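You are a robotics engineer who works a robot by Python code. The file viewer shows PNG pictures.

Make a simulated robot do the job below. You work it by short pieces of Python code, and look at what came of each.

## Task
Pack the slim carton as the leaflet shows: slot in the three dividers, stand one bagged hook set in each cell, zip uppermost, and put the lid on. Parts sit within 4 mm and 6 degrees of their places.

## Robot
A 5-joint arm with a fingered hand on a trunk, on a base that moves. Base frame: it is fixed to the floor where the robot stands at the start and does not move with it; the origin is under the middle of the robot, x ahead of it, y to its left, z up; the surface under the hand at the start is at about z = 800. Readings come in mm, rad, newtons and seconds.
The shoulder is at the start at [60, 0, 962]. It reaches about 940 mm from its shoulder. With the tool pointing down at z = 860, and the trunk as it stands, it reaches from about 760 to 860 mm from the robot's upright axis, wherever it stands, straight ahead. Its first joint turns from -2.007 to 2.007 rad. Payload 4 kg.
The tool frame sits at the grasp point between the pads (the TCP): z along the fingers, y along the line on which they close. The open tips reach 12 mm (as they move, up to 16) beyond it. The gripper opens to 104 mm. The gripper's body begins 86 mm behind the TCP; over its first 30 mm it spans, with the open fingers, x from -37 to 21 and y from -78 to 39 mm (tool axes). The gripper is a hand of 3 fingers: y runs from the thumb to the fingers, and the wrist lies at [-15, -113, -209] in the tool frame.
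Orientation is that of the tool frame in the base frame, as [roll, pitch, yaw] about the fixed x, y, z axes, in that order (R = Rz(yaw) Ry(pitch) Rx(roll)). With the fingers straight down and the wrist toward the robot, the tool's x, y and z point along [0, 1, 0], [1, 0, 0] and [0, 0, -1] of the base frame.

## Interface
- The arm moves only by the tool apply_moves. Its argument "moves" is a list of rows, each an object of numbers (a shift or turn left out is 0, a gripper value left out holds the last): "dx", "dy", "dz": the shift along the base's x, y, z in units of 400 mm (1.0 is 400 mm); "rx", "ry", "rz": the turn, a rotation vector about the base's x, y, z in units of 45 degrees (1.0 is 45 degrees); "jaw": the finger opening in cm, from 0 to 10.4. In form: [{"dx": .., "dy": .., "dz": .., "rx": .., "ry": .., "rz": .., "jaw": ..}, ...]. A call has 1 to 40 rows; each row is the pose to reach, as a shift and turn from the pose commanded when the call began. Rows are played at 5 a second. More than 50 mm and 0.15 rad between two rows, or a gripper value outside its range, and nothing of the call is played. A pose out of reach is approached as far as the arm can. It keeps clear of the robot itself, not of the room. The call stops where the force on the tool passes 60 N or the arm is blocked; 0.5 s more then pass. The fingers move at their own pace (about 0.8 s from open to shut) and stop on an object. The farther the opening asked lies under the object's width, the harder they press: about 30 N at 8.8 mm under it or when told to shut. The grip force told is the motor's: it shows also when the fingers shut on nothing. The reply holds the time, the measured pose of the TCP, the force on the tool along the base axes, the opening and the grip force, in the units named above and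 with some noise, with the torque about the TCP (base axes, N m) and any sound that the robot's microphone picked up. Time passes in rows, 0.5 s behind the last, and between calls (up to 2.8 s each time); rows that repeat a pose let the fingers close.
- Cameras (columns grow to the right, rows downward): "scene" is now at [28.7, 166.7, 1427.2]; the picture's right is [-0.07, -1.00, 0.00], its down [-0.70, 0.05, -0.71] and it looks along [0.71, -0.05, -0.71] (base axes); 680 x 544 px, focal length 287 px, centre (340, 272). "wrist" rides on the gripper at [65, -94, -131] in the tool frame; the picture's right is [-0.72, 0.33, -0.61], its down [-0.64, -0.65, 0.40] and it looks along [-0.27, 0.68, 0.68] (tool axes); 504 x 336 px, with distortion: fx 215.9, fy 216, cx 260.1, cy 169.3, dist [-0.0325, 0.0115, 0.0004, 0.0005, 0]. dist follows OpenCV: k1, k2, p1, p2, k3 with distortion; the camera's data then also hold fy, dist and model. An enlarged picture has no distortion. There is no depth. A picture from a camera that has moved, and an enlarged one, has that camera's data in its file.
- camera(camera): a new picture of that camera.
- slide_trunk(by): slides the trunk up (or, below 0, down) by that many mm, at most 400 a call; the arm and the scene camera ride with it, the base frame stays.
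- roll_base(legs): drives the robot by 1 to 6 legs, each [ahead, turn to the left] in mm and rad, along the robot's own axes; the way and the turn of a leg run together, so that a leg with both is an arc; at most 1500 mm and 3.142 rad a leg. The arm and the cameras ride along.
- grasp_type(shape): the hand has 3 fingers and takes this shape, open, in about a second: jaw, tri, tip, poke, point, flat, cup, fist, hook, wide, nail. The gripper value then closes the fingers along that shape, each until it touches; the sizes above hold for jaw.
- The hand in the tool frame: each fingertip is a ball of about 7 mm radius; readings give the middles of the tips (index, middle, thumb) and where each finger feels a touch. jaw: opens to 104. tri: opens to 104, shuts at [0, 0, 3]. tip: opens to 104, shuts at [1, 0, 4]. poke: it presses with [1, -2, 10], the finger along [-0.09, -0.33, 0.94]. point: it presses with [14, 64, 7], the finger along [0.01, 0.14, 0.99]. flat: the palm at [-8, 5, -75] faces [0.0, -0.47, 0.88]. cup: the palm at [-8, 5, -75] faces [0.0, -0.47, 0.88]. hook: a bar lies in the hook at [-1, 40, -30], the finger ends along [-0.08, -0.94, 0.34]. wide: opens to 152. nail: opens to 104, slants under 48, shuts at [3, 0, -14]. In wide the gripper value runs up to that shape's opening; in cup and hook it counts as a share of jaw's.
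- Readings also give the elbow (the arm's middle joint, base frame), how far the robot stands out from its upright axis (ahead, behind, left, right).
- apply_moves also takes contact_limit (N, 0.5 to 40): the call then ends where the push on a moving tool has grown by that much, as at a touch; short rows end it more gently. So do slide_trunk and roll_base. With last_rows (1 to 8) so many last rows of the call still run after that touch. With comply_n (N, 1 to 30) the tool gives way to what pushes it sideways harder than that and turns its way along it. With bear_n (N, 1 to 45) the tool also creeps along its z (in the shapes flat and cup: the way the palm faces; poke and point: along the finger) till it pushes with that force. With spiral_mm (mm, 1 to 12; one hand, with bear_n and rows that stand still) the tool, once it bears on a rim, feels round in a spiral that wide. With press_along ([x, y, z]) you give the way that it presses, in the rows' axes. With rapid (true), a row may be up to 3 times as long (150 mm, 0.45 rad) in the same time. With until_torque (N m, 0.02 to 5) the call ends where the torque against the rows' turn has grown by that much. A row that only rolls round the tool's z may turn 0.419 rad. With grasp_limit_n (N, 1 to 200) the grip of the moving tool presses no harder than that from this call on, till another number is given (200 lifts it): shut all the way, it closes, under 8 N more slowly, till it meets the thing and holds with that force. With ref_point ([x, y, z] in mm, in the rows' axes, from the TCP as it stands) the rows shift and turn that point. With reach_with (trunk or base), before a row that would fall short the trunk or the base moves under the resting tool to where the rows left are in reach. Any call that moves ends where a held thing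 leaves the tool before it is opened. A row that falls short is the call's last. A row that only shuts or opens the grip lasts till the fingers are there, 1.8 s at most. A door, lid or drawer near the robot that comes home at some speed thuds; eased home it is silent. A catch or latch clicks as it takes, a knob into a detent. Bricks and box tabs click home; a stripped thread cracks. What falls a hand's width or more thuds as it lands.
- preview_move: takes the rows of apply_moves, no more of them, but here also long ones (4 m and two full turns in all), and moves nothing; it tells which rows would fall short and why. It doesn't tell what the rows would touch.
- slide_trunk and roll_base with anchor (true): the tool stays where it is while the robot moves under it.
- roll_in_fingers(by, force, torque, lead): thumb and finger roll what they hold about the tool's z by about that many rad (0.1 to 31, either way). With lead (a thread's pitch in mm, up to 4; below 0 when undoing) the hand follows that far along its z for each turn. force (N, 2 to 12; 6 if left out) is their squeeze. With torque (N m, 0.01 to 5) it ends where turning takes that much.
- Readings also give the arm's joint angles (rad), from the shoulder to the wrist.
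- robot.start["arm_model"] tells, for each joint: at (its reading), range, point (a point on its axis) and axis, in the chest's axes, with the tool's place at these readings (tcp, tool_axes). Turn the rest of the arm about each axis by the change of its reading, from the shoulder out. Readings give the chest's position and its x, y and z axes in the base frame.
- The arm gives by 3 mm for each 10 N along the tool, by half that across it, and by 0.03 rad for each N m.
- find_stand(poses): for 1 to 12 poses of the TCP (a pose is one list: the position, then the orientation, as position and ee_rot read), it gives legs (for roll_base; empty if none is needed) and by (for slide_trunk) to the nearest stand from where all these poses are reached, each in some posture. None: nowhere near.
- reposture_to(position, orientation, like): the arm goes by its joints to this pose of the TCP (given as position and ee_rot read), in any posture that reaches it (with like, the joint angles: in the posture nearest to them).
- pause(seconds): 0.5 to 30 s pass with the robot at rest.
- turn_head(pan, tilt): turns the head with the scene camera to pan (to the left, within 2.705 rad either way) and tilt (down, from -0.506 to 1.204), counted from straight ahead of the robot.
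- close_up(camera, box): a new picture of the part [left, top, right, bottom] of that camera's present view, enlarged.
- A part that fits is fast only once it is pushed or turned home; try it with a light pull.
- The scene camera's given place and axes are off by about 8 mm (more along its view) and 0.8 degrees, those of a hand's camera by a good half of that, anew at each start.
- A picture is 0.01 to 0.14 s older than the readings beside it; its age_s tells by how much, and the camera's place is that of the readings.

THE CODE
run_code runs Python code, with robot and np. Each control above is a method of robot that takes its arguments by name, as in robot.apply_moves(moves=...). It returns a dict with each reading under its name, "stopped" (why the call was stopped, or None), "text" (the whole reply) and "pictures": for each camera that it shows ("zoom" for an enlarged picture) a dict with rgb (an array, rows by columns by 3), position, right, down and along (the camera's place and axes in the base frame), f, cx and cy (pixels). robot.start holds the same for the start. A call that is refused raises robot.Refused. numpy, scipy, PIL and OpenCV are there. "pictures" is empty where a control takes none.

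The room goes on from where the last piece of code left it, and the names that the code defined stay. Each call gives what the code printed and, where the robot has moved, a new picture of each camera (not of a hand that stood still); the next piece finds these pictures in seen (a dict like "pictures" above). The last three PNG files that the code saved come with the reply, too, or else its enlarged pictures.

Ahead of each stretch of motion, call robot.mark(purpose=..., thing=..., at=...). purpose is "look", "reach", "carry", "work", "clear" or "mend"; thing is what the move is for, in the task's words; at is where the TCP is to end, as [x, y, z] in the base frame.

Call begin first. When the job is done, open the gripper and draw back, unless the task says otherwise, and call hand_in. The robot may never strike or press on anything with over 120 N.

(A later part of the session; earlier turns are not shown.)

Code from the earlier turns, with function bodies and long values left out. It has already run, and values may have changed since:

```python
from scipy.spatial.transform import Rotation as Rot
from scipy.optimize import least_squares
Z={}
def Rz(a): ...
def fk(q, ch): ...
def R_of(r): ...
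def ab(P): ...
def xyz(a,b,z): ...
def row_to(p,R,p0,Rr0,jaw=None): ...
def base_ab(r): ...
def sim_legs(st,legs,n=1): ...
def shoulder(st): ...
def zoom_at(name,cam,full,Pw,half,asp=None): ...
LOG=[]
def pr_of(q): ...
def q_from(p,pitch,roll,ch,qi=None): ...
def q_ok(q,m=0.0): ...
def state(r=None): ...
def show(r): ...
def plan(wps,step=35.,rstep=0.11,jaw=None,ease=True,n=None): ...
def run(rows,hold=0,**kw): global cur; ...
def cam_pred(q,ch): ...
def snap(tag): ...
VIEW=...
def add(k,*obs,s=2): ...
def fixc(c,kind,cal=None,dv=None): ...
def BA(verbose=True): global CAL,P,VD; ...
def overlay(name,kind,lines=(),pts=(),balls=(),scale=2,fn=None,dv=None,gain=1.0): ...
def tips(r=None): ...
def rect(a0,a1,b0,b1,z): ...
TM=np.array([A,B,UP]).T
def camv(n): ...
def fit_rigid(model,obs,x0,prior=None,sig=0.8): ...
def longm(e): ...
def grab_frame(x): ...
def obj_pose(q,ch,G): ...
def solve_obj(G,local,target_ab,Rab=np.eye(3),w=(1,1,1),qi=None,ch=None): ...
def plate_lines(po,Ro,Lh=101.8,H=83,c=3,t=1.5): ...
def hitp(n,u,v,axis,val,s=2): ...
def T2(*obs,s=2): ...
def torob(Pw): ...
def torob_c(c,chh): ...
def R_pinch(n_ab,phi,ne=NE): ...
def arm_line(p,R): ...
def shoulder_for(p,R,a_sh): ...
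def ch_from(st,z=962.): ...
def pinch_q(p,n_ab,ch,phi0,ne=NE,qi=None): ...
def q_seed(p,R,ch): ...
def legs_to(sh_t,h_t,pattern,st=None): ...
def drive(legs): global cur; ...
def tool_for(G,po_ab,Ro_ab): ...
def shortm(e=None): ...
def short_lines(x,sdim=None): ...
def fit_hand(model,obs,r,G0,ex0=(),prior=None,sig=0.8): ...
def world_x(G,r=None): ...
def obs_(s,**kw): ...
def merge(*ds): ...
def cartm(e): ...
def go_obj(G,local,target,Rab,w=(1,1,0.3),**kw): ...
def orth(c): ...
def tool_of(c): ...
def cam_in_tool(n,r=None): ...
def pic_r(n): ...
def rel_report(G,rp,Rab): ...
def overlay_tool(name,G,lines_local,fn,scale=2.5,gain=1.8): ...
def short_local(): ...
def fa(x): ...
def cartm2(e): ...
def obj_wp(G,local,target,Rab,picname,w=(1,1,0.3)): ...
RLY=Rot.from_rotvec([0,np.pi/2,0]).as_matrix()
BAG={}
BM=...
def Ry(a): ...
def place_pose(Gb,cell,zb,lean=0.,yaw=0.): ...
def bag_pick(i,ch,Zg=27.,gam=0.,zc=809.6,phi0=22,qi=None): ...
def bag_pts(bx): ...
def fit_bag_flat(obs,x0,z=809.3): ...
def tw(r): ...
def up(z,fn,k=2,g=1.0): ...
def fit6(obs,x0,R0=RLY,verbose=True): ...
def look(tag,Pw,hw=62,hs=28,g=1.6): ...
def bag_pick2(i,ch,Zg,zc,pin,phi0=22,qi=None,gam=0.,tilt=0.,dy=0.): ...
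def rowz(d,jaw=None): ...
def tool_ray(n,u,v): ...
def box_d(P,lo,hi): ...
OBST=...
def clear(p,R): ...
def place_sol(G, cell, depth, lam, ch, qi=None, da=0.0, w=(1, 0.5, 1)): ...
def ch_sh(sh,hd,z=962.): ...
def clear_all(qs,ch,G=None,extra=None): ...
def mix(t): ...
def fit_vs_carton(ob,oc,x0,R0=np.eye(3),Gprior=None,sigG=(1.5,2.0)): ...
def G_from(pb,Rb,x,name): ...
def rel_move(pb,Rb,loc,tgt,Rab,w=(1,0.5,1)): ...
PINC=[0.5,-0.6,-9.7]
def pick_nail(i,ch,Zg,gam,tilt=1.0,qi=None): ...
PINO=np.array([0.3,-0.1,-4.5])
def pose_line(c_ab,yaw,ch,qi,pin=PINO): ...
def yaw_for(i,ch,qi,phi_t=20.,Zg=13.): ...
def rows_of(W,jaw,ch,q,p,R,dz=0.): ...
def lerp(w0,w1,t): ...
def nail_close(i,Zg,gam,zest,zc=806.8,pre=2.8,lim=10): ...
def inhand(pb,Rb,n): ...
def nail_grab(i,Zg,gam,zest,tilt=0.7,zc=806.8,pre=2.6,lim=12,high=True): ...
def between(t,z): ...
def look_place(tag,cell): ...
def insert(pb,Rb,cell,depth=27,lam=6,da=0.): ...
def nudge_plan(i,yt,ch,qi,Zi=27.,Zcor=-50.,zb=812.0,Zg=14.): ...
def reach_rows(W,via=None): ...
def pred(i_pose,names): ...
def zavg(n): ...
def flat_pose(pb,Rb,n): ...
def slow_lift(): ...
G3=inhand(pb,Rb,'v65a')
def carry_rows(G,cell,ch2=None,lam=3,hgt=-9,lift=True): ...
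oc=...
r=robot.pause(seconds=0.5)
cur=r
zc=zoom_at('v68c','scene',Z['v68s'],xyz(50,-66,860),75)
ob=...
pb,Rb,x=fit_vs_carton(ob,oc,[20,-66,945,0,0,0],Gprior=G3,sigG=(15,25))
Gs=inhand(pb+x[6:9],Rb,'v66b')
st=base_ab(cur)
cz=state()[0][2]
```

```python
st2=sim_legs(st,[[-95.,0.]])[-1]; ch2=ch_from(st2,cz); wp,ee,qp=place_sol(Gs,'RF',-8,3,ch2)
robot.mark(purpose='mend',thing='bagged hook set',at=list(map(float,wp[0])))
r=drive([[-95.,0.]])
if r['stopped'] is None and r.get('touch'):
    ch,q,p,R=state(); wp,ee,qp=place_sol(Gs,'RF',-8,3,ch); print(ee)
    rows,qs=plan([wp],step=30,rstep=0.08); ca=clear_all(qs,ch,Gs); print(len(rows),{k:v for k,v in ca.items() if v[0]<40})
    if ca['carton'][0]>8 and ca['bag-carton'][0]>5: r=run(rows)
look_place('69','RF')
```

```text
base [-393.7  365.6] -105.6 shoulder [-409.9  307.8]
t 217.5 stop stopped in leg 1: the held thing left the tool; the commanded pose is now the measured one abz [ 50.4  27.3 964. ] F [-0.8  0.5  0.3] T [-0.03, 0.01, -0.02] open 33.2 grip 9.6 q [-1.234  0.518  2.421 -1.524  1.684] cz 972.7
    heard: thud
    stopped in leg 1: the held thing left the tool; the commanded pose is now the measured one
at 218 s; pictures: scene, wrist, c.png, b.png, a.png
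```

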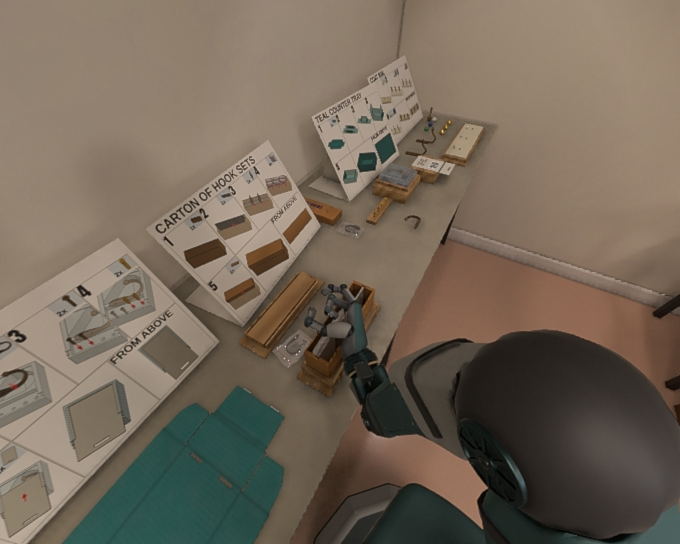

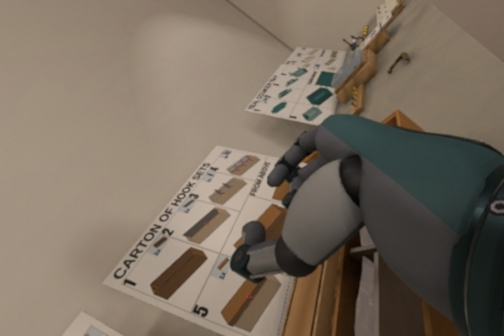

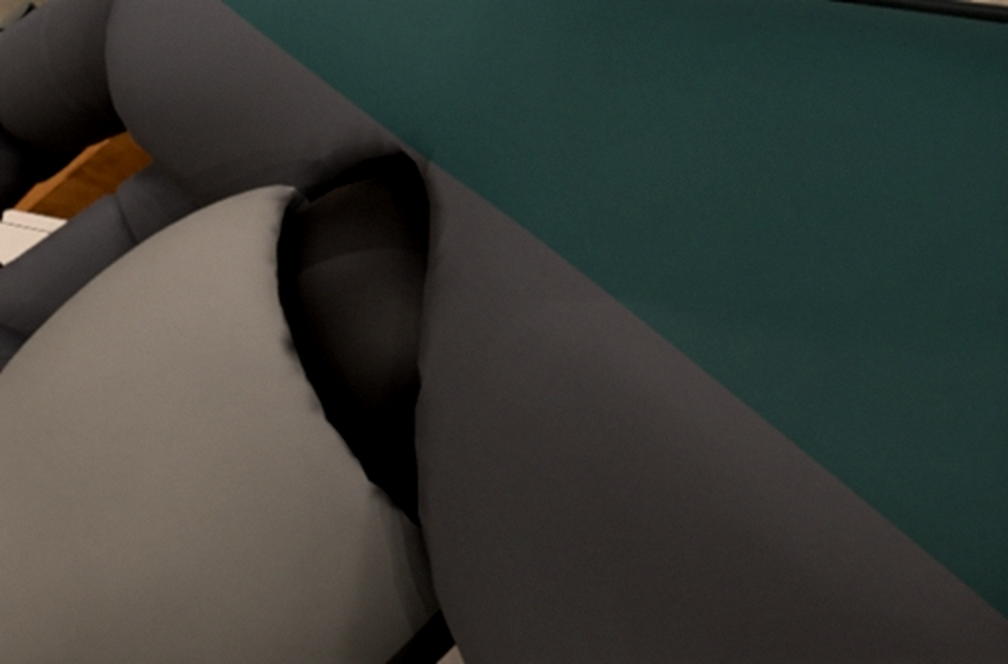

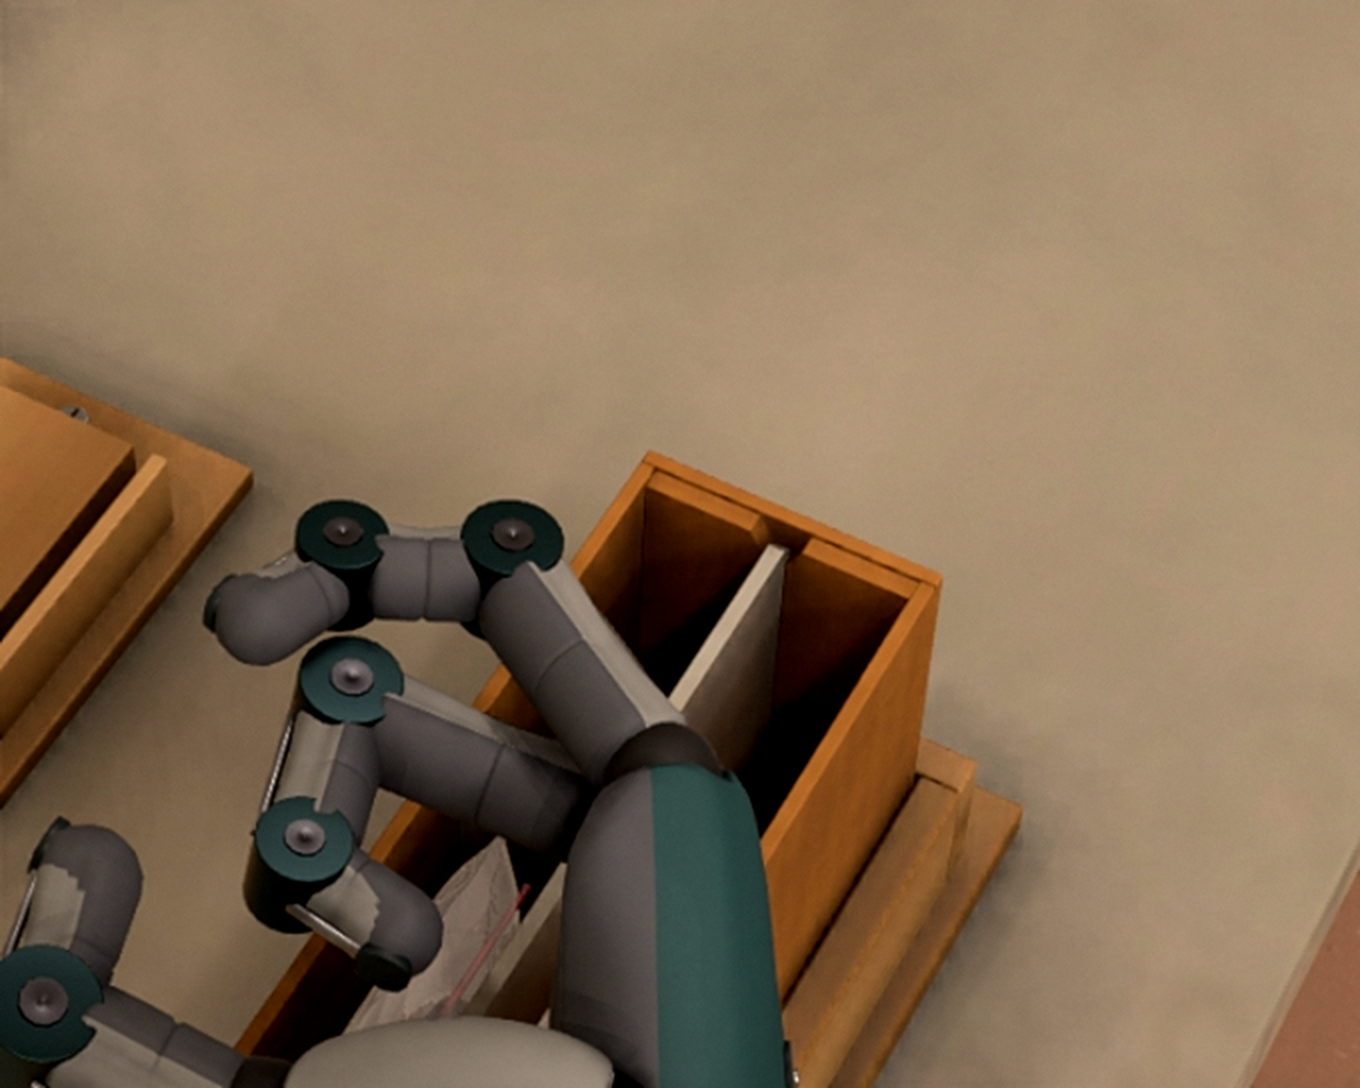

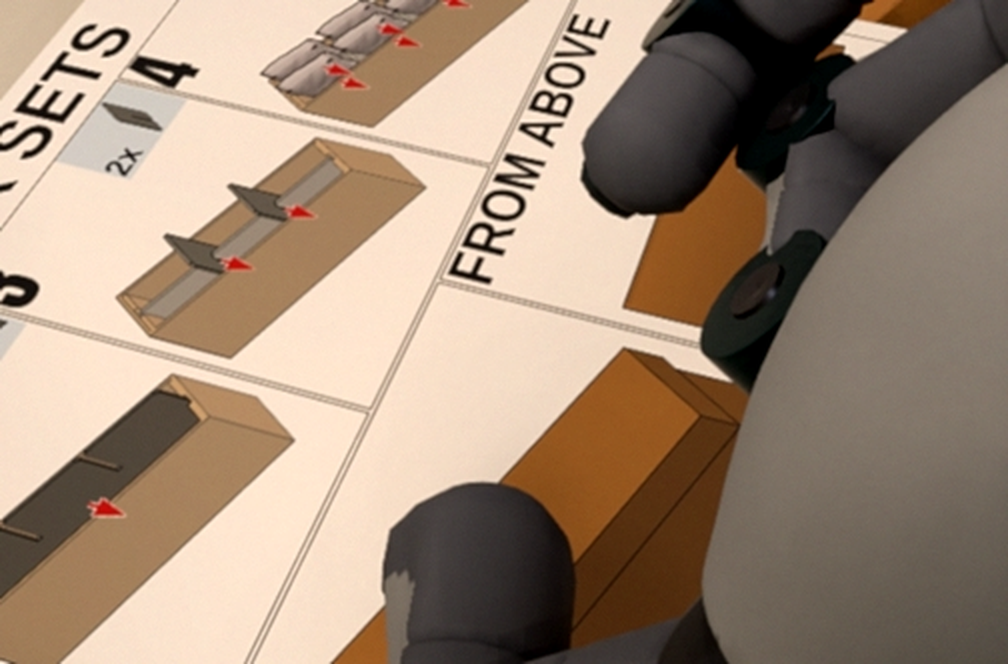

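```python
s=Z['v69s']; zc=zoom_at('v69c','scene',s,xyz(80,85,810),36); up(zc,'/tmp/c.png',2,1.7); VIEW['v69c']='69s'
zd=zoom_at('v69d','scene',s,xyz(40,40,850),85); up(zd,'/tmp/b.png',2,1.4); VIEW['v69d']='69s'
```

```text
at 218 s; pictures: c.png, b.png
```

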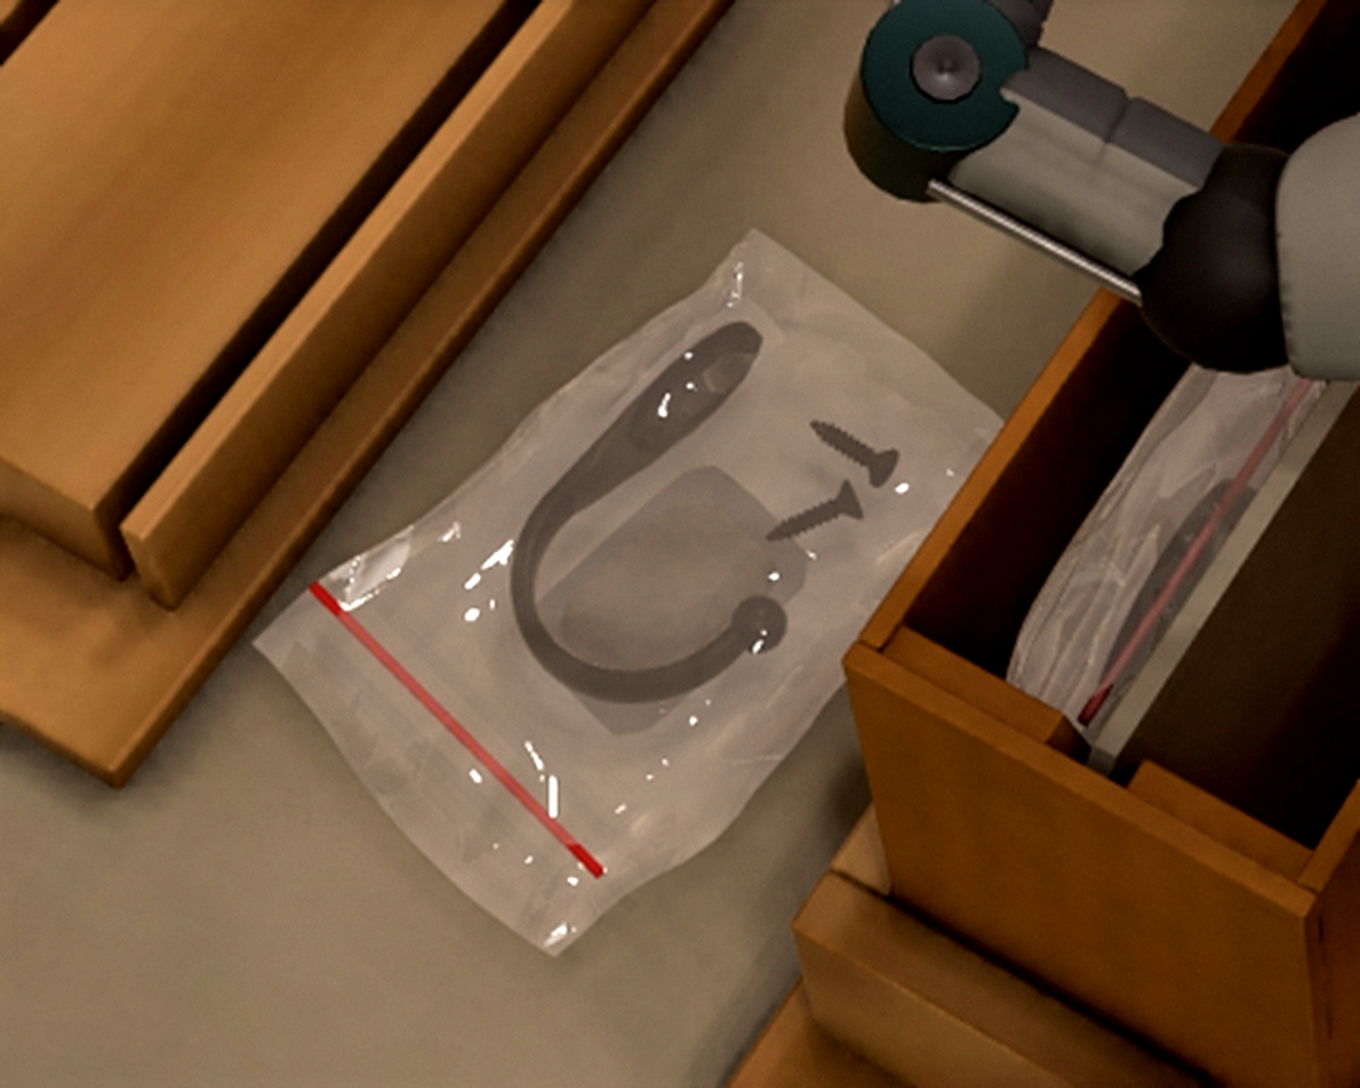

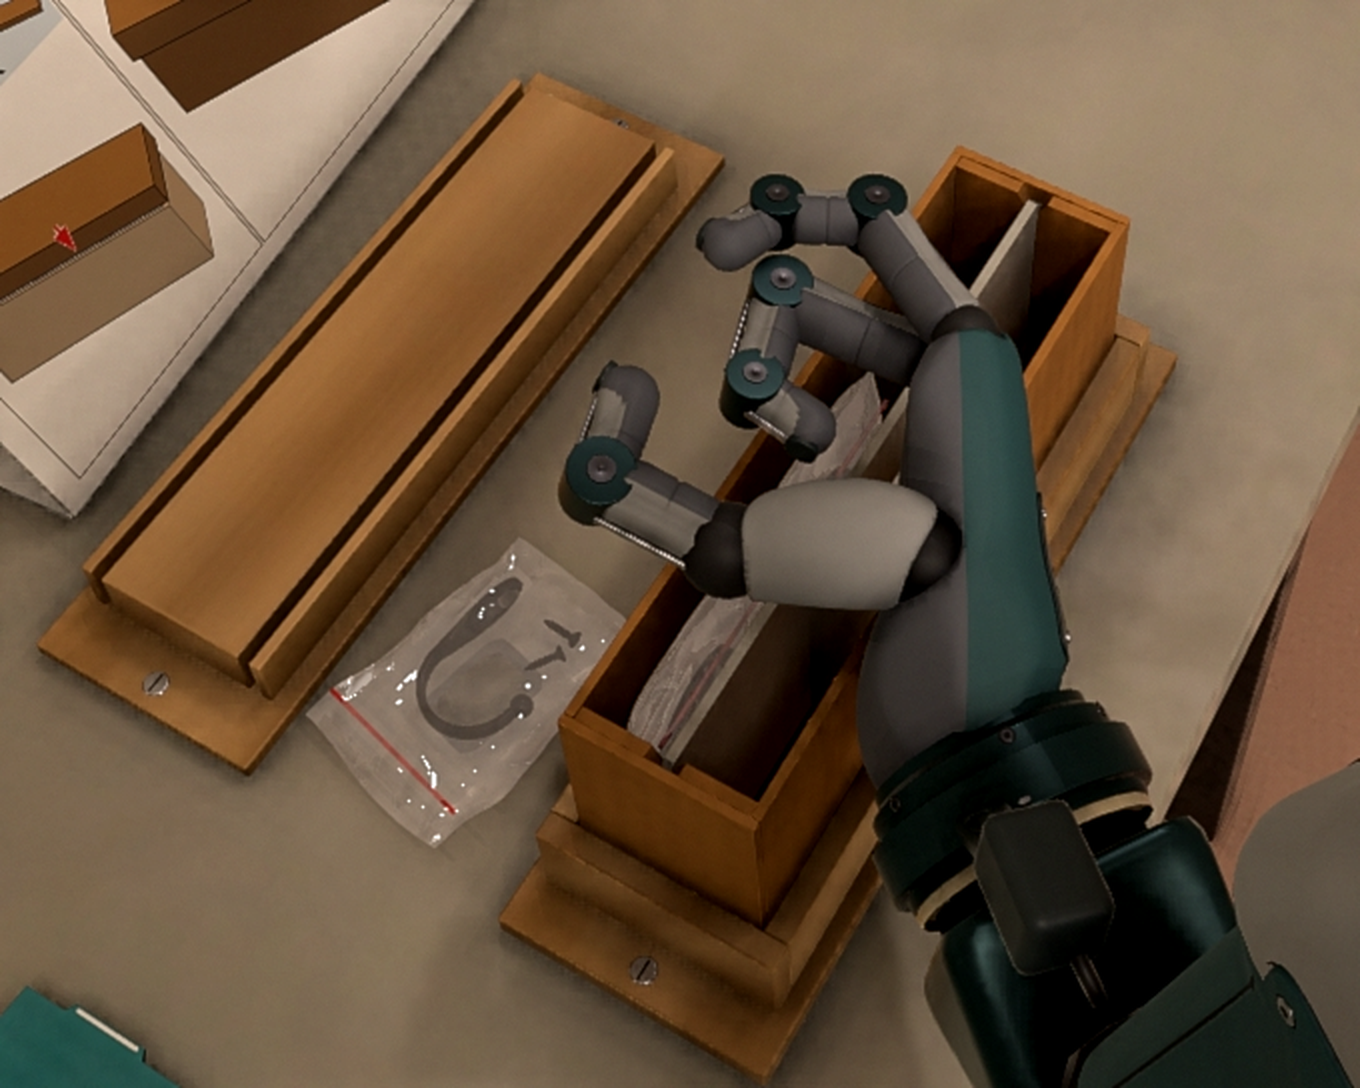

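```python
ob=obs_(2,zL=[('v69c',600,873)],zR=[('v69c',314,586)],tl=[('v69c',555,957)],tr=[('v69c',253,644)],br=[('v69c',754,229)],ball=[('v69c',759,624)])
BAG[3]=fit_bag_flat(ob,np.array([85,80,1.4]))
n='v69d'
for nm,uv,z in [('carton fL',(559,718),896.5),('carton nL',(759,820),896.5),('plate fL',(501,918),807),('plate nL',(765,1076),807),('fence fL',(538,836),827),('fence nL',(782,975),827),('rack nL',(247,766),805),('rack fL',(38,646),805),('rack rail',(250,664),824),('teal',(27,988),803),('teal',(148,1052),803)]:
    print(nm,hitp(n,*uv,2,z).round(1))
for uv in [(236,386),(283,414),(264,457),(284,474),(200,404),(160,440)]: print('teal',hitp('v69s',*uv,2,803,s=1).round(0))
```

```text
bag [85.6 77.9] 76.3 [-0.1  0.1 -0.8 -0.9  0.7 -1.7  1.  -0.1 -0.9  2.4 -0.   0.6]
carton fL [ 26.5 106.9 896.5]
carton nL [-29.9 105.1 896.5]
plate fL [ 39.7 131.5 807. ]
plate nL [-44.1 131.7 807. ]
fence fL [ 37.3 113.5 827. ]
fence nL [-38.9 113.2 827. ]
rack nL [128.9 130.6 805. ]
rack fL [207.1 131.6 805. ]
rack rail [139.  111.1 824. ]
teal [141.  208.5 803. ]
teal [101.5 205.3 803. ]
teal [143. 211. 803.]
teal [ 21. 206. 803.]
teal [  7. 283. 803.]
teal [-41. 285. 803.]
teal [182. 275. 803.]
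teal [198. 359. 803.]
at 218 s; pictures: none, as the robot has not moved
```

```python
def sim_push(bx,loc,path,com=(-3.,-4.),rho=33.,fv=1/3,mu=0.5,nrm=(1.,0.)):
    """loc=(Z,Y) contact in the bag frame; path: list of pusher displacements (a,b). sticking/sliding ellipsoid model"""
    x=np.array(bx,float); loc=np.array(loc,float); nrm=np.array(nrm); tan=np.array([-nrm[1],nrm[0]]); out=[x.copy()]
    for d in path:
        n=int(np.linalg.norm(d)/0.5)+1
        for _ in range(n):
            Rb=Rz(x[2])[:2,:2]; vp=Rb.T@(np.array(d)/n); c=np.array(com)*(1-fv)+loc*fv; r=loc-c; rp=np.array([-r[1],r[0]])
            M=np.eye(2)+np.outer(rp,rp)/rho**2; f=np.linalg.solve(M,vp)
            if f@nrm<=0: break
            if abs(f@tan)>mu*(f@nrm):
                f=nrm+np.sign(f@tan)*mu*tan; f=f*(vp@nrm)/((M@f)@nrm); loc=loc+tan*((vp-M@f)@tan)
            om=(rp@f)/rho**2; v=f+om*np.array([c[1],-c[0]])
            x=x+np.r_[Rb@v,om]
        out.append(x.copy())
    return np.array(out),loc
def corners(x): return np.array([x[:2]+Rz(x[2])[:2,:2]@v for v in ([40.5,29],[40.5,-29],[-40.5,-29],[-40.5,29])])
# check against the side nudges
o,_=sim_push([0,0,0],(26,-27),[(0,17)],nrm=(0,1.)); print('nudge',o[-1,:2].round(1),np.degrees(o[-1,2]).round(1))
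for y0 in (-4,-10,-16,-22):
    for az in (80,88,96):
        d=np.array([np.cos(np.radians(az)),np.sin(np.radians(az))])*10
        o,l=sim_push(BAG[3],(-38.5,y0),[d]*7); C=np.array([corners(x) for x in o]); m=C[:,:,1]<131
        print(y0,az,'end',o[-1,:2].round(0),np.degrees(o[-1,2]).round(0),'loc',l.round(0),'a range in lane',C[:,:,0][m].min().round(0),C[:,:,0][m].max().round(0),'bmax',C[:,:,1].max().round(0))
```

```text
nudge [-5.  11.1] 11.9
-4 80 end [102. 146.] 70.0 loc [-38.  -4.] a range in lane 48.0 128.0 bmax 194.0
-4 88 end [101. 144.] 57.0 loc [-38.  -4.] a range in lane 48.0 129.0 bmax 194.0
-4 96 end [ 98. 138.] 48.0 loc [-38.  -1.] a range in lane 46.0 129.0 bmax 188.0
-10 80 end [ 91. 146.] 86.0 loc [-38. -10.] a range in lane 48.0 124.0 bmax 188.0
-10 88 end [ 91. 148.] 73.0 loc [-38. -10.] a range in lane 48.0 125.0 bmax 195.0
-10 96 end [ 90. 146.] 59.0 loc [-38. -10.] a range in lane 44.0 125.0 bmax 196.0
-16 80 end [ 81. 140.] 101.0 loc [-38. -16.] a range in lane 48.0 123.0 bmax 186.0
-16 88 end [ 80. 146.] 88.0 loc [-38. -16.] a range in lane 48.0 123.0 bmax 187.0
-16 96 end [ 80. 148.] 74.0 loc [-38. -16.] a range in lane 41.0 123.0 bmax 194.0
-22 80 end [ 75. 131.] 113.0 loc [-38. -22.] a range in lane 48.0 123.0 bmax 180.0
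-22 88 end [ 71. 138.] 102.0 loc [-38. -22.] a range in lane 48.0 123.0 bmax 184.0
-22 96 end [ 69. 144.] 89.0 loc [-38. -22.] a range in lane 40.0 123.0 bmax 185.0
at 218 s; pictures: none, as the robot has not moved
```

```python
def pose_line(c_ab,yaw,ch,qi,pin=PINO,phi0=22,tilt=0.):
    n=Rz(yaw)@[0,-np.cos(np.radians(tilt)),-np.sin(np.radians(tilt))]; pc=xyz(*c_ab); p=pc.copy(); q=qi
    for it in range(4):
        q,e=pinch_q(p,n,ch,np.radians(phi0),ne=np.array([0,1.,0]),qi=q); R=fk(q,ch)[1]; p=pc-R@np.array(pin)
    zb=Rz(-yaw)@TM.T@R[:,2]
    return (p,*pr_of(q)),q,np.degrees(np.arcsin(zb[0]))
def pick_nail(i,ch,Zg,gam,tilt=1.0,qi=None):
    bx=BAG[i]; Rb=Rz(bx[2])@RLY; c=np.r_[bx[:2],813.]+Rb@[0,0,Zg]
    wp,q,phi=pose_line(c,bx[2]+np.radians(gam),ch,qi,pin=PINC,tilt=tilt,phi0=27)
    p,R=fk(q,ch); pb=xyz(*bx[:2],809.3); G=(R.T@(pb-p),R.T@TM@Rb)
    return q,0.,p,G,phi
OBST['fence']=([-39,-113,800],[38,114,827]); OBST['holder']=([-45,-131,800],[40,132,807]); OBST['rack']=([135,-112,800],[200,112,825]); OBST['rackplate']=([128,-130,800],[207,131,805])
st=base_ab(cur); cz=state()[0][2]; B3=BAG[3].copy()
for d in (50,65,80):
    st2=sim_legs(st,[[d,0.]])[-1]; ch2=ch_from(st2,cz)
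    for yw in (103,108):
        BAG[9]=np.array([80,140,np.radians(yw)])
        qg,e,pg,G,phi=pick_nail(9,ch2,18,0,tilt=0.7,qi=np.array([-1.7,0.4,2.0,0.1,-0.5]))
        cl=clear(*fk(qg,ch2)); print(d,shoulder(st2).round(0),yw,'pick',qg.round(2),round(phi,1),{k:v for k,v in cl.items() if v[0]<25})
        for cell in ('RF','RN'):
            wp,ee,qp=place_sol(G,cell,36,2,ch2); print('    ',cell,qp.round(2),ee.round(1),ab(wp[0]).round(0),clear(*fk(qp,ch2))['carton'])
```

```text
Traceback (most recent call last):
  File "code147", line 13, in <module>
    st=base_ab(cur); cz=state()[0][2]; B3=BAG[3].copy()
  File "code13", line 3, in base_ab
    c=chest_of(r); p=ab([c[0],c[1],0]); return p[0],p[1],c[3]-th
                     ~~^^^^^^^^^^^^^^^
  File "code11", line 4, in ab
    def ab(P): P=np.array(P,float); return np.array([(P-C)@A,(P-C)@B,P[2]])
                                                      ~^~
ValueError: operands could not be broadcast together with shapes (3,) (8,4,2)
at 218 s; pictures: none, as the robot has not moved
```

```python
C=np.array([517.,-7.,0.]); print(ab([556.8,-66.4,963.0]),ab([546.3,-259.9,822.1]))
st=base_ab(cur); cz=state()[0][2]; print(st,shoulder(st))
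for d in (50,65,80):
    st2=sim_legs(st,[[d,0.]])[-1]; ch2=ch_from(st2,cz)
    for yw in (103,108):
        BAG[9]=np.array([80,140,np.radians(yw)])
        qg,e,pg,G,phi=pick_nail(9,ch2,18,0,tilt=0.7,qi=np.array([-1.7,0.4,2.0,0.1,-0.5]))
        cl=clear(*fk(qg,ch2)); print(d,shoulder(st2).round(0),yw,'pick',qg.round(2),round(phi,1),{k:v for k,v in cl.items() if v[0]<25})
        for cell in ('RF','RN'):
            wp,ee,qp=place_sol(G,cell,36,2,ch2); print('    ',cell,qp.round(2),ee.round(1),ab(wp[0]).round(0),clear(*fk(qp,ch2))['carton'])
```

```text
[ 26.    -66.606 963.   ] [ -26.132 -253.247  822.1  ]
(np.float64(-393.70655619310656), np.float64(365.57938619479654), np.float64(-1.8436899530087218)) [-409.878  307.8  ]
50 [-423.  260.] 103 pick [-1.65  0.36  2.17 -0.1  -0.54] -19.6 {'holder': (10.6, 3), 'table': (3.8, 3), 'fence': (23.1, 5)}
     RF [-1.14  0.3   2.4  -0.81  1.31] [-0.5  1.6 -1.8] [ 17. -67. 914.] (12.1, 3)
     RN [-1.1   0.25  2.46 -0.8   1.29] [-0.8  3.2 -3.2] [-10. -67. 914.] (11.9, 3)
50 [-423.  260.] 108 pick [-1.65  0.35  2.21 -0.16 -0.65] -24.3 {'holder': (7.7, 3), 'table': (3.9, 3), 'fence': (18.9, 5)}
     RF [-1.14  0.27  2.38 -0.71  1.27] [-0.3  1.  -0.9] [ 16. -67. 914.] (12.2, 3)
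     RN [-1.1   0.21  2.44 -0.7   1.24] [-0.7  2.7 -2.3] [-10. -67. 914.] (12.1, 3)
65 [-427.  245.] 103 pick [-1.67  0.36  2.16 -0.08 -0.51] -18.2 {'carton': (24.5, 34), 'holder': (10.6, 3), 'table': (3.8, 3), 'fence': (22.8, 5)}
     RF [-1.16  0.31  2.42 -0.87  1.34] [-0.2  0.7 -0.9] [ 17. -67. 915.] (11.2, 8)
     RN [-1.13  0.26  2.49 -0.87  1.32] [-0.6  2.1 -2.4] [-10. -67. 915.] (12.0, 3)
65 [-427.  245.] 108 pick [-1.68  0.36  2.19 -0.14 -0.62] -22.7 {'carton': (24.8, 34), 'holder': (7.7, 3), 'table': (3.9, 3), 'fence': (18.6, 5)}
     RF [-1.16  0.27  2.41 -0.77  1.3 ] [-0.   0.1 -0.1] [ 16. -67. 914.] (12.3, 3)
     RN [-1.13  0.22  2.47 -0.77  1.28] [-0.5  1.6 -1.5] [-10. -67. 914.] (12.1, 3)
80 [-431.  231.] 103 pick [-1.7   0.37  2.15 -0.07 -0.47] -16.8 {'carton': (22.5, 34), 'holder': (10.6, 3), 'table': (3.8, 3), 'fence': (22.5, 5)}
     RF [-1.19  0.32  2.45 -0.93  1.37] [ 0.  -0.1  0.2] [ 16. -67. 915.] (10.1, 8)
     RN [-1.16  0.27  2.51 -0.94  1.35] [-0.3  1.1 -1.4] [-10. -67. 915.] (12.1, 3)
80 [-431.  231.] 108 pick [-1.71  0.36  2.18 -0.12 -0.58] -21.1 {'carton': (22.6, 34), 'holder': (7.7, 3), 'table': (3.8, 3), 'fence': (18.3, 5)}
     RF [-1.19  0.28  2.44 -0.83  1.33] [ 0.2 -0.7  0.8] [ 16. -67. 914.] (11.6, 8)
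     RN [-1.15  0.23  2.5  -0.83  1.31] [-0.2  0.6 -0.7] [-11. -67. 914.] (12.2, 3)
at 218 s; pictures: none, as the robot has not moved
```

```python
IDX=np.array([-0.4,40.4,0.8])
def rake_pose(c_ab,az_y,ch,qi,pitch=np.pi-0.05):
    pc=xyz(*c_ab)
    def mk(x): return np.array([x[0],x[1],x[2],pitch-x[1]-x[2],x[3]])
    def f(x):
        p,R=fk(mk(x),ch); y=TM.T@R[:,1]; return np.r_[p+R@IDX-pc,100*np.sin(np.arctan2(y[1],y[0])-az_y)]
    s_=least_squares(f,[qi[0],qi[1],qi[2],qi[4]],method='lm'); q=mk(s_.x); p,R=fk(q,ch); return (p,*pr_of(q)),q,R
st2=sim_legs(st,[[65.,0.]])[-1]; ch2=ch_from(st2,cz)
bx=BAG[3]; Rb2=Rz(bx[2])[:2,:2]; i0=bx[:2]+Rb2@[-53,-19]; dirv=np.array([np.cos(np.radians(81)),np.sin(np.radians(81))])
for t in (0,50,80):
    wp,qq,RR=rake_pose(np.r_[i0+dirv*t,811.5],np.radians(-99),ch2,np.array([-1.5,0.5,1.9,0.7,1.3]))
    print(qq.round(2),ab(wp[0]).round(1),'y',(TM.T@RR[:,1]).round(2),'z',(TM.T@RR[:,2]).round(2),{k:v for k,v in clear(*fk(qq,ch2)).items() if v[0]<40})
```

```text
[-1.43  0.59  1.55  0.94  1.35] [ 96.9  53.5 836.1] y [-0.13 -0.8  -0.59] z [ 0.15  0.57 -0.8 ] {'carton': (16.1, 43), 'table': (16.5, 1), 'rack': (35.5, 0), 'fence': (37.1, 22), 'rackplate': (34.0, 0)}
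[-1.51  0.57  1.6   0.92  1.44] [104.7 102.8 836.2] y [-0.13 -0.79 -0.6 ] z [ 0.15  0.58 -0.8 ] {'carton': (22.9, 43), 'table': (16.4, 1), 'rack': (27.7, 0), 'rackplate': (27.5, 0)}
[-1.57  0.55  1.62  0.92  1.49] [109.4 132.4 836.3] y [-0.13 -0.79 -0.6 ] z [ 0.15  0.58 -0.8 ] {'carton': (27.2, 43), 'table': (16.4, 1), 'rack': (23.1, 0), 'rackplate': (23.8, 0)}
at 218 s; pictures: none, as the robot has not moved
```

```python
robot.mark(purpose='mend',thing='bagged hook set',at=list(map(float,xyz(103,95,836))))
r=drive([[65.,0.]])
ch,q,p,R=state(); qi=np.array([-1.5,0.5,1.9,0.7,1.3])
wA,qA,_=rake_pose(np.r_[i0,811.5],np.radians(-99),ch,qi); wB,qB,_=rake_pose(np.r_[i0+dirv*54,811.5],np.radians(-99),ch,qi)
p0r=np.array(pr_of(q)); p1r=np.array(wA[1:]); mx=lambda t: tuple(p0r*(1-t)+p1r*t)
wps=[(xyz(70,5,975),*mx(0.42),6.6),(xyz(98,45,935),*mx(0.85),6.6),(wA[0]+[0,0,40],*mx(1),6.6)]
rows,qs=plan(wps,step=40,rstep=0.135)
seq=[(wA[0]+[0,0,16],*wA[1:]),(wA[0]+[0,0,4],*wA[1:]),wA]+[lerp(wA,wB,t) for t in np.linspace(0,1,7)[1:]]
pm=np.array(cur['position']); off=p-pm if np.linalg.norm(p-pm)>2.5 else np.zeros(3); qi=qs[-1]
for w_ in seq:
    qi,e=q_from(w_[0]+off,w_[1],w_[2],ch,qi); qs.append(qi); rows.append(row_to(*fk(qi,ch),p,R,6.6))
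ca=clear_all(qs,ch); print(len(rows),{k:v for k,v in ca.items() if v[0]<40},np.max(qs,0).round(2))
pv=robot.preview_move(moves=rows); print(pv['text'][:200])
if ca['carton'][0]>9 and pv['text'].startswith('every row'):
    r=run(rows); print(tw(cur))
    look('70',xyz(88,125,812),hw=90,hs=42)
```

```text
base [-412.9  299.6] -105.6 shoulder [-429.1  241.8]
t 218.7 stop None abz [ 31.8 -38.3 963.6] F [-0.8 -1.9  0.3] T [-0.03, -0.04, 0.07] open 46.6 grip 0.1 q [-1.236  0.518  2.421 -1.524  1.684] cz 972.9
25 {'carton': (16.1, 18, 43), 'table': (16.4, 23, 1), 'rack': (27.1, 24, 0), 'fence': (37.1, 18, 22), 'rackplate': (27.0, 24, 0)} [-1.25  0.59  2.45  1.03  1.67]
every row is in reach
fingertips at the last pose, as now bent (base frame): [[600.0, 89.0, 828.0], [587.0, 96.0, 874.0], [597.0, 138.0, 866.0]]
t 224.3 stop None abz [107.4 110.2 834.4] F [-0.7 -0.4 -0.3] T [-0.04, -0.01, -0.01] open 65.8 grip 0.0 q [-1.529  0.567  1.604  0.922  1.452] cz 973.2
[(array([102.2,  77.8, 810.7]), None), (array([113. , 142.4, 859.4]), None)]
at 224 s; pictures: scene, wrist, c.png, b.png
```

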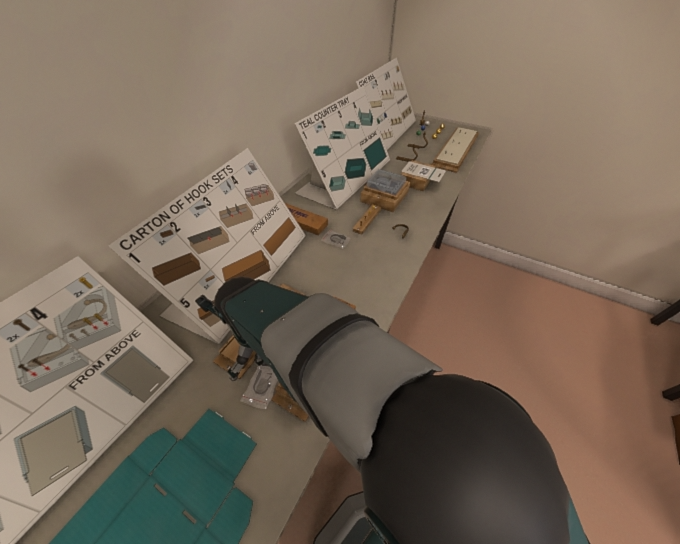

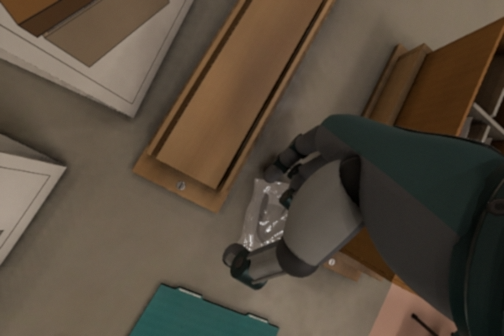

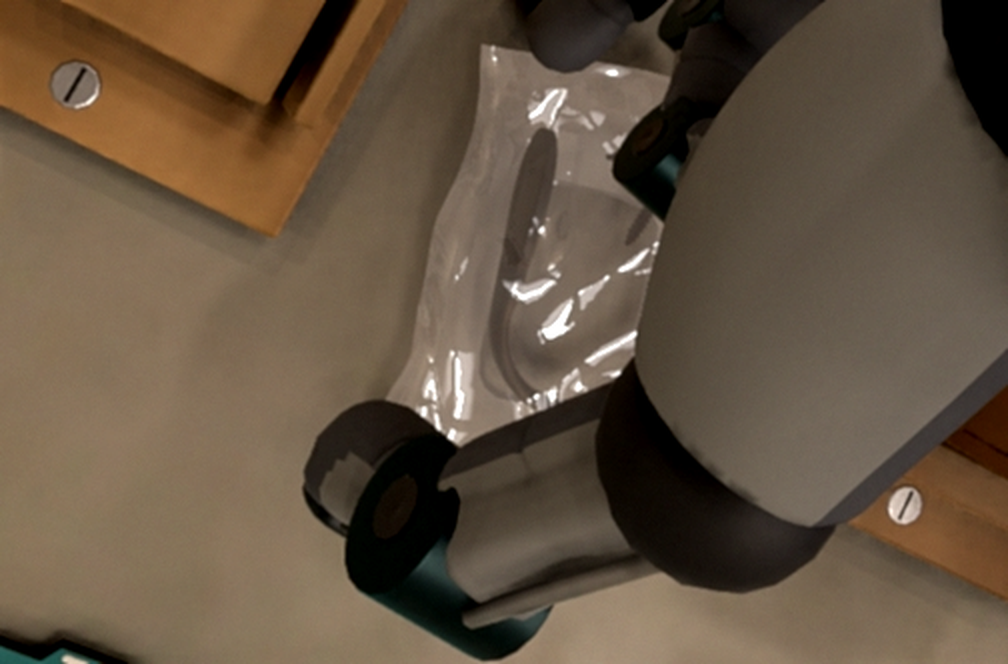

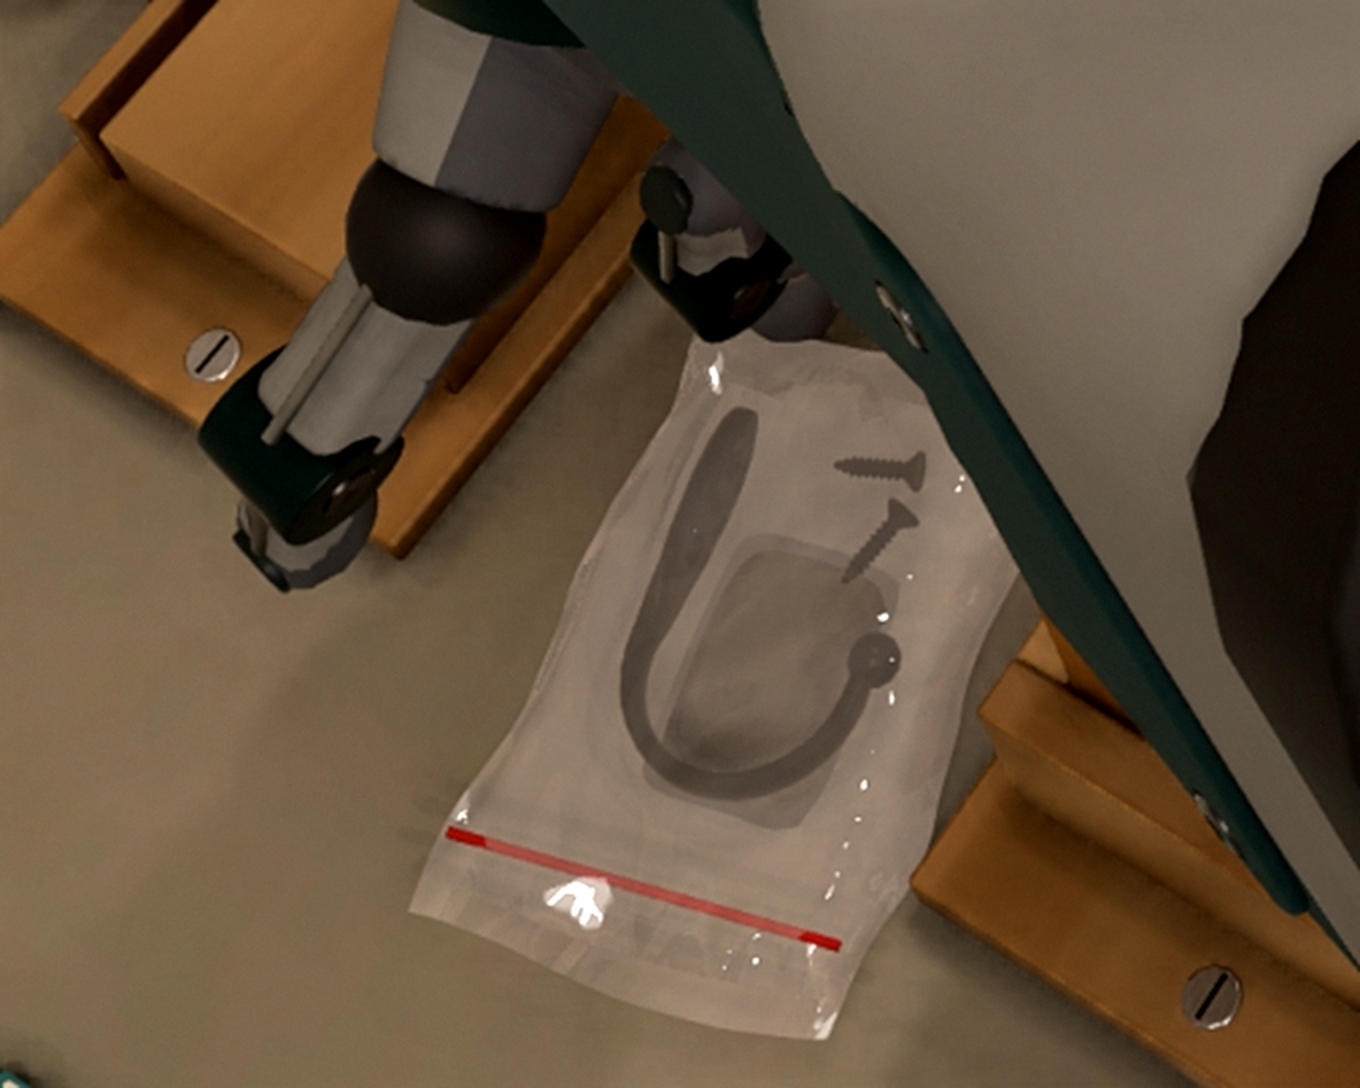

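```python
ob=obs_(2,zL=[('v70h',840,946)],zR=[('v70h',448,832)],tl=[('v70h',829,1040)],tr=[('v70h',409,911)],ball=[('v70h',875,660)],br=[('v70a',482,45)])
b_old=BAG[3].copy(); BAG[3]=fit_bag_flat(ob,np.array([80,115,1.8]))
ix=ab(tips()[0]); loc=Rz(-BAG[3][2])[:2,:2]@(ix[:2]-BAG[3][:2]); print('index in bag frame',loc.round(1))
for cy in (-4,-2,0,2):
    o,l=sim_push(b_old,(-38.5,-20.5),[dirv*46],com=(-3,cy)); print(cy,o[-1,:2].round(1),np.degrees(o[-1,2]).round(1))
for az in (95,105,115,125):
    d=np.array([np.cos(np.radians(az)),np.sin(np.radians(az))])*30
    o,l=sim_push(BAG[3],(-38.5,loc[1]),[d],com=(-3,0)); print(az,o[-1,:2].round(1),np.degrees(o[-1,2]).round(1),corners(o[-1]).round(0).tolist())
```

```text
bag [ 74.9 119.6] 103.7 [-0.3  1.9  0.8 -1.3 -0.9 -0.4  2.  -1.3  2.1  2.3 -5.  -0.5]
index in bag frame [-47.  -16.6]
-4 [ 80.  117.8] 94.7
-2 [ 78.6 116.9] 96.9
0 [ 77.4 116. ] 98.9
2 [ 76.3 115.1] 100.7
95 [ 63.7 140.8] 120.5 [[18.0, 161.0], [68.0, 190.0], [109.0, 121.0], [59.0, 91.0]]
105 [ 60.5 142.3] 116.2 [[17.0, 166.0], [69.0, 191.0], [104.0, 119.0], [52.0, 93.0]]
115 [ 58.1 143.2] 111.2 [[16.0, 170.0], [70.0, 191.0], [100.0, 116.0], [46.0, 95.0]]
125 [ 56.5 143.2] 105.8 [[18.0, 174.0], [73.0, 190.0], [95.0, 112.0], [40.0, 96.0]]
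at 224 s; pictures: none, as the robot has not moved
```

```python
ch,q,p,R=state()
for y0,az in ((-16.6,125),(0,100),(4,95),(8,90),(4,88)):
    d=np.array([np.cos(np.radians(az)),np.sin(np.radians(az))])*28
    o,l=sim_push(BAG[3],(-38.5,y0),[d],com=(-3,1)); BAG[9]=o[-1]
    qg,e,pg,G,phi=pick_nail(9,ch,18,0,tilt=0.7,qi=np.array([-1.7,0.4,2.0,0.1,-0.5]))
    print(y0,az,o[-1,:2].round(1),np.degrees(o[-1,2]).round(1),'bmax',corners(o[-1])[:,1].max().round(0),'phi',round(phi,1),qg.round(2),{k:v for k,v in clear(*fk(qg,ch)).items() if v[0]<30})
```

```text
-16.6 125 [ 57.4 141.3] 106.3 bmax 188.0 phi -21.3 [-1.67  0.31  2.26 -0.15 -0.58] {'carton': (26.2, 34), 'holder': (9.2, 3), 'table': (3.8, 3), 'fence': (21.4, 5)}
0 100 [ 68.4 146.7] 106.3 bmax 194.0 phi -20.5 [-1.69  0.33  2.23 -0.13 -0.56] {'holder': (14.3, 3), 'table': (3.8, 3), 'fence': (26.5, 5)}
4 95 [ 71.2 147.3] 105.6 bmax 194.0 phi -19.8 [-1.69  0.34  2.21 -0.12 -0.55] {'holder': (15.2, 3), 'table': (3.8, 3), 'fence': (27.7, 5)}
8 90 [ 74.1 147.5] 105.0 bmax 194.0 phi -19.2 [-1.69  0.34  2.2  -0.11 -0.53] {'holder': (15.9, 3), 'table': (3.8, 3), 'fence': (28.5, 5)}
4 88 [ 72.4 146.9] 109.0 bmax 195.0 phi -23.0 [-1.69  0.34  2.23 -0.16 -0.62] {'holder': (12.9, 3), 'table': (3.9, 3), 'fence': (24.5, 5)}
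at 224 s; pictures: none, as the robot has not moved
```

```python
bx=BAG[3]; Rb2=Rz(bx[2])[:2,:2]; d=np.array([np.cos(np.radians(96)),np.sin(np.radians(96))])
j1=bx[:2]+Rb2@[-51,-8]; j2=bx[:2]+Rb2@[-50,3]; j3=bx[:2]+Rb2@[-47,3]+d*26
qi=q; Wk=[rake_pose(np.r_[c_,z_],np.radians(-95),ch,qi)[0] for c_,z_ in [(j1,811.5),(j2,811.5),(j2+(j3-j2)*0.33,811.5),(j2+(j3-j2)*0.67,811.5),(j3,811.5),(j3,811.5),(j3-d*3,828)]]
BAG[9]=np.array([71,145.5,np.radians(105.8)])
qg,e,pg,G,phi=pick_nail(9,ch,18,0,tilt=0.7,qi=np.array([-1.7,0.4,2.0,0.1,-0.5]))
rows=[];qs=[]
for w_ in Wk:
    qi,e=q_from(w_[0],w_[1],w_[2],ch,qi); qs.append(qi); rows.append(row_to(*fk(qi,ch),p,R,6.6))
wE=(pg+[0,0,32],*pr_of(qg)); wS=Wk[-1]; N=16
for k in range(1,N+1):
    t=k/N; u=t-0.25*np.sin(2*np.pi*t)/(2*np.pi); w_=lerp(wS,wE,u); P_=w_[0]+[0,0,22*np.sin(np.pi*min(1,t*1.15))]
    qi,e=q_from(P_,w_[1],w_[2],ch,qi); qs.append(qi); rows.append(row_to(*fk(qi,ch),p,R,round(6.6-0.45*t,2)))
OBST['b3']=([30,100,800],[110,193,819])
ca=clear_all(qs[7:],ch); print(len(rows),{k:v for k,v in ca.items() if v[0]<40}); del OBST['b3']
cb=clear_all(qs[:7],ch); print({k:v for k,v in cb.items() if v[0]<40})
print(max(Rot.from_matrix(fk(qs[i+1],ch)[1]@fk(qs[i],ch)[1].T).magnitude() for i in range(len(qs)-1)))
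pv=robot.preview_move(moves=rows); print(pv['text'][:200])
```

```text
23 {'carton': (17.3, 0, 42), 'holder': (35.1, 15, 3), 'table': (35.8, 15, 3), 'fence': (34.6, 15, 3), 'b3': (17.3, 15, 3)}
{'carton': (9.3, 5, 42), 'holder': (34.2, 5, 1), 'table': (16.5, 5, 1), 'rack': (32.4, 0, 0), 'fence': (27.8, 4, 8), 'rackplate': (31.3, 0, 0)}
0.17123072903544626
every row is in reach
fingertips at the last pose, as now bent (base frame): [[583.0, 182.0, 835.0], [542.0, 168.0, 883.0], [511.0, 143.0, 837.0]]
at 224 s; pictures: scene, wrist
```

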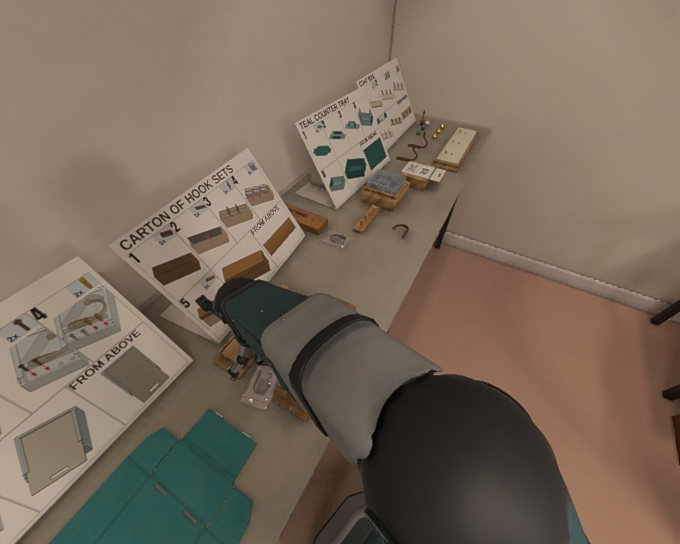

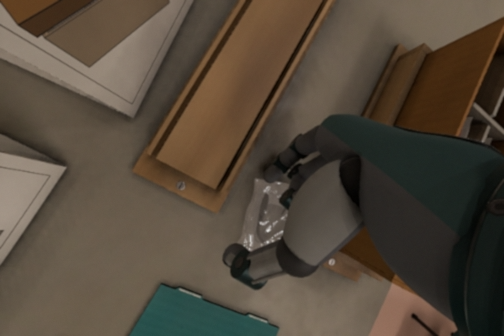

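```python
rows=rows[:7]; qs=qs[:7]; qi=qs[-1]; N=19
for k in range(1,N+1):
    t=k/N; u=t-0.2*np.sin(2*np.pi*t)/(2*np.pi); w_=lerp(wS,wE,u); P_=w_[0]+[0,0,22*np.sin(np.pi*min(1,t*1.15))]
    qi,e=q_from(P_,w_[1],w_[2],ch,qi); qs.append(qi); rows.append(row_to(*fk(qi,ch),p,R,6.6 if t<0.6 else 6.15))
print(max(Rot.from_matrix(fk(qs[i+1],ch)[1]@fk(qs[i],ch)[1].T).magnitude() for i in range(len(qs)-1)))
robot.mark(purpose='mend',thing='bagged hook set',at=list(map(float,wE[0])))
r=run(rows); print(tw(cur))
look('71',xyz(68,150,812),hw=85,hs=42)
```

```text
0.13864848219460368
t 230.0 stop None abz [ 66.6 158.7 835.4] F [ 0.5 -0.6  1.1] T [0.02, -0.03, -0.01] open 61.2 grip 0.0 q [-1.684  0.26   2.201 -0.03  -0.557] cz 973.2
[(array([102.9, 169.8, 839.1]), None), (array([ 29.4, 150.1, 840.3]), None)]
at 230 s; pictures: scene, wrist, c.png, b.png
```

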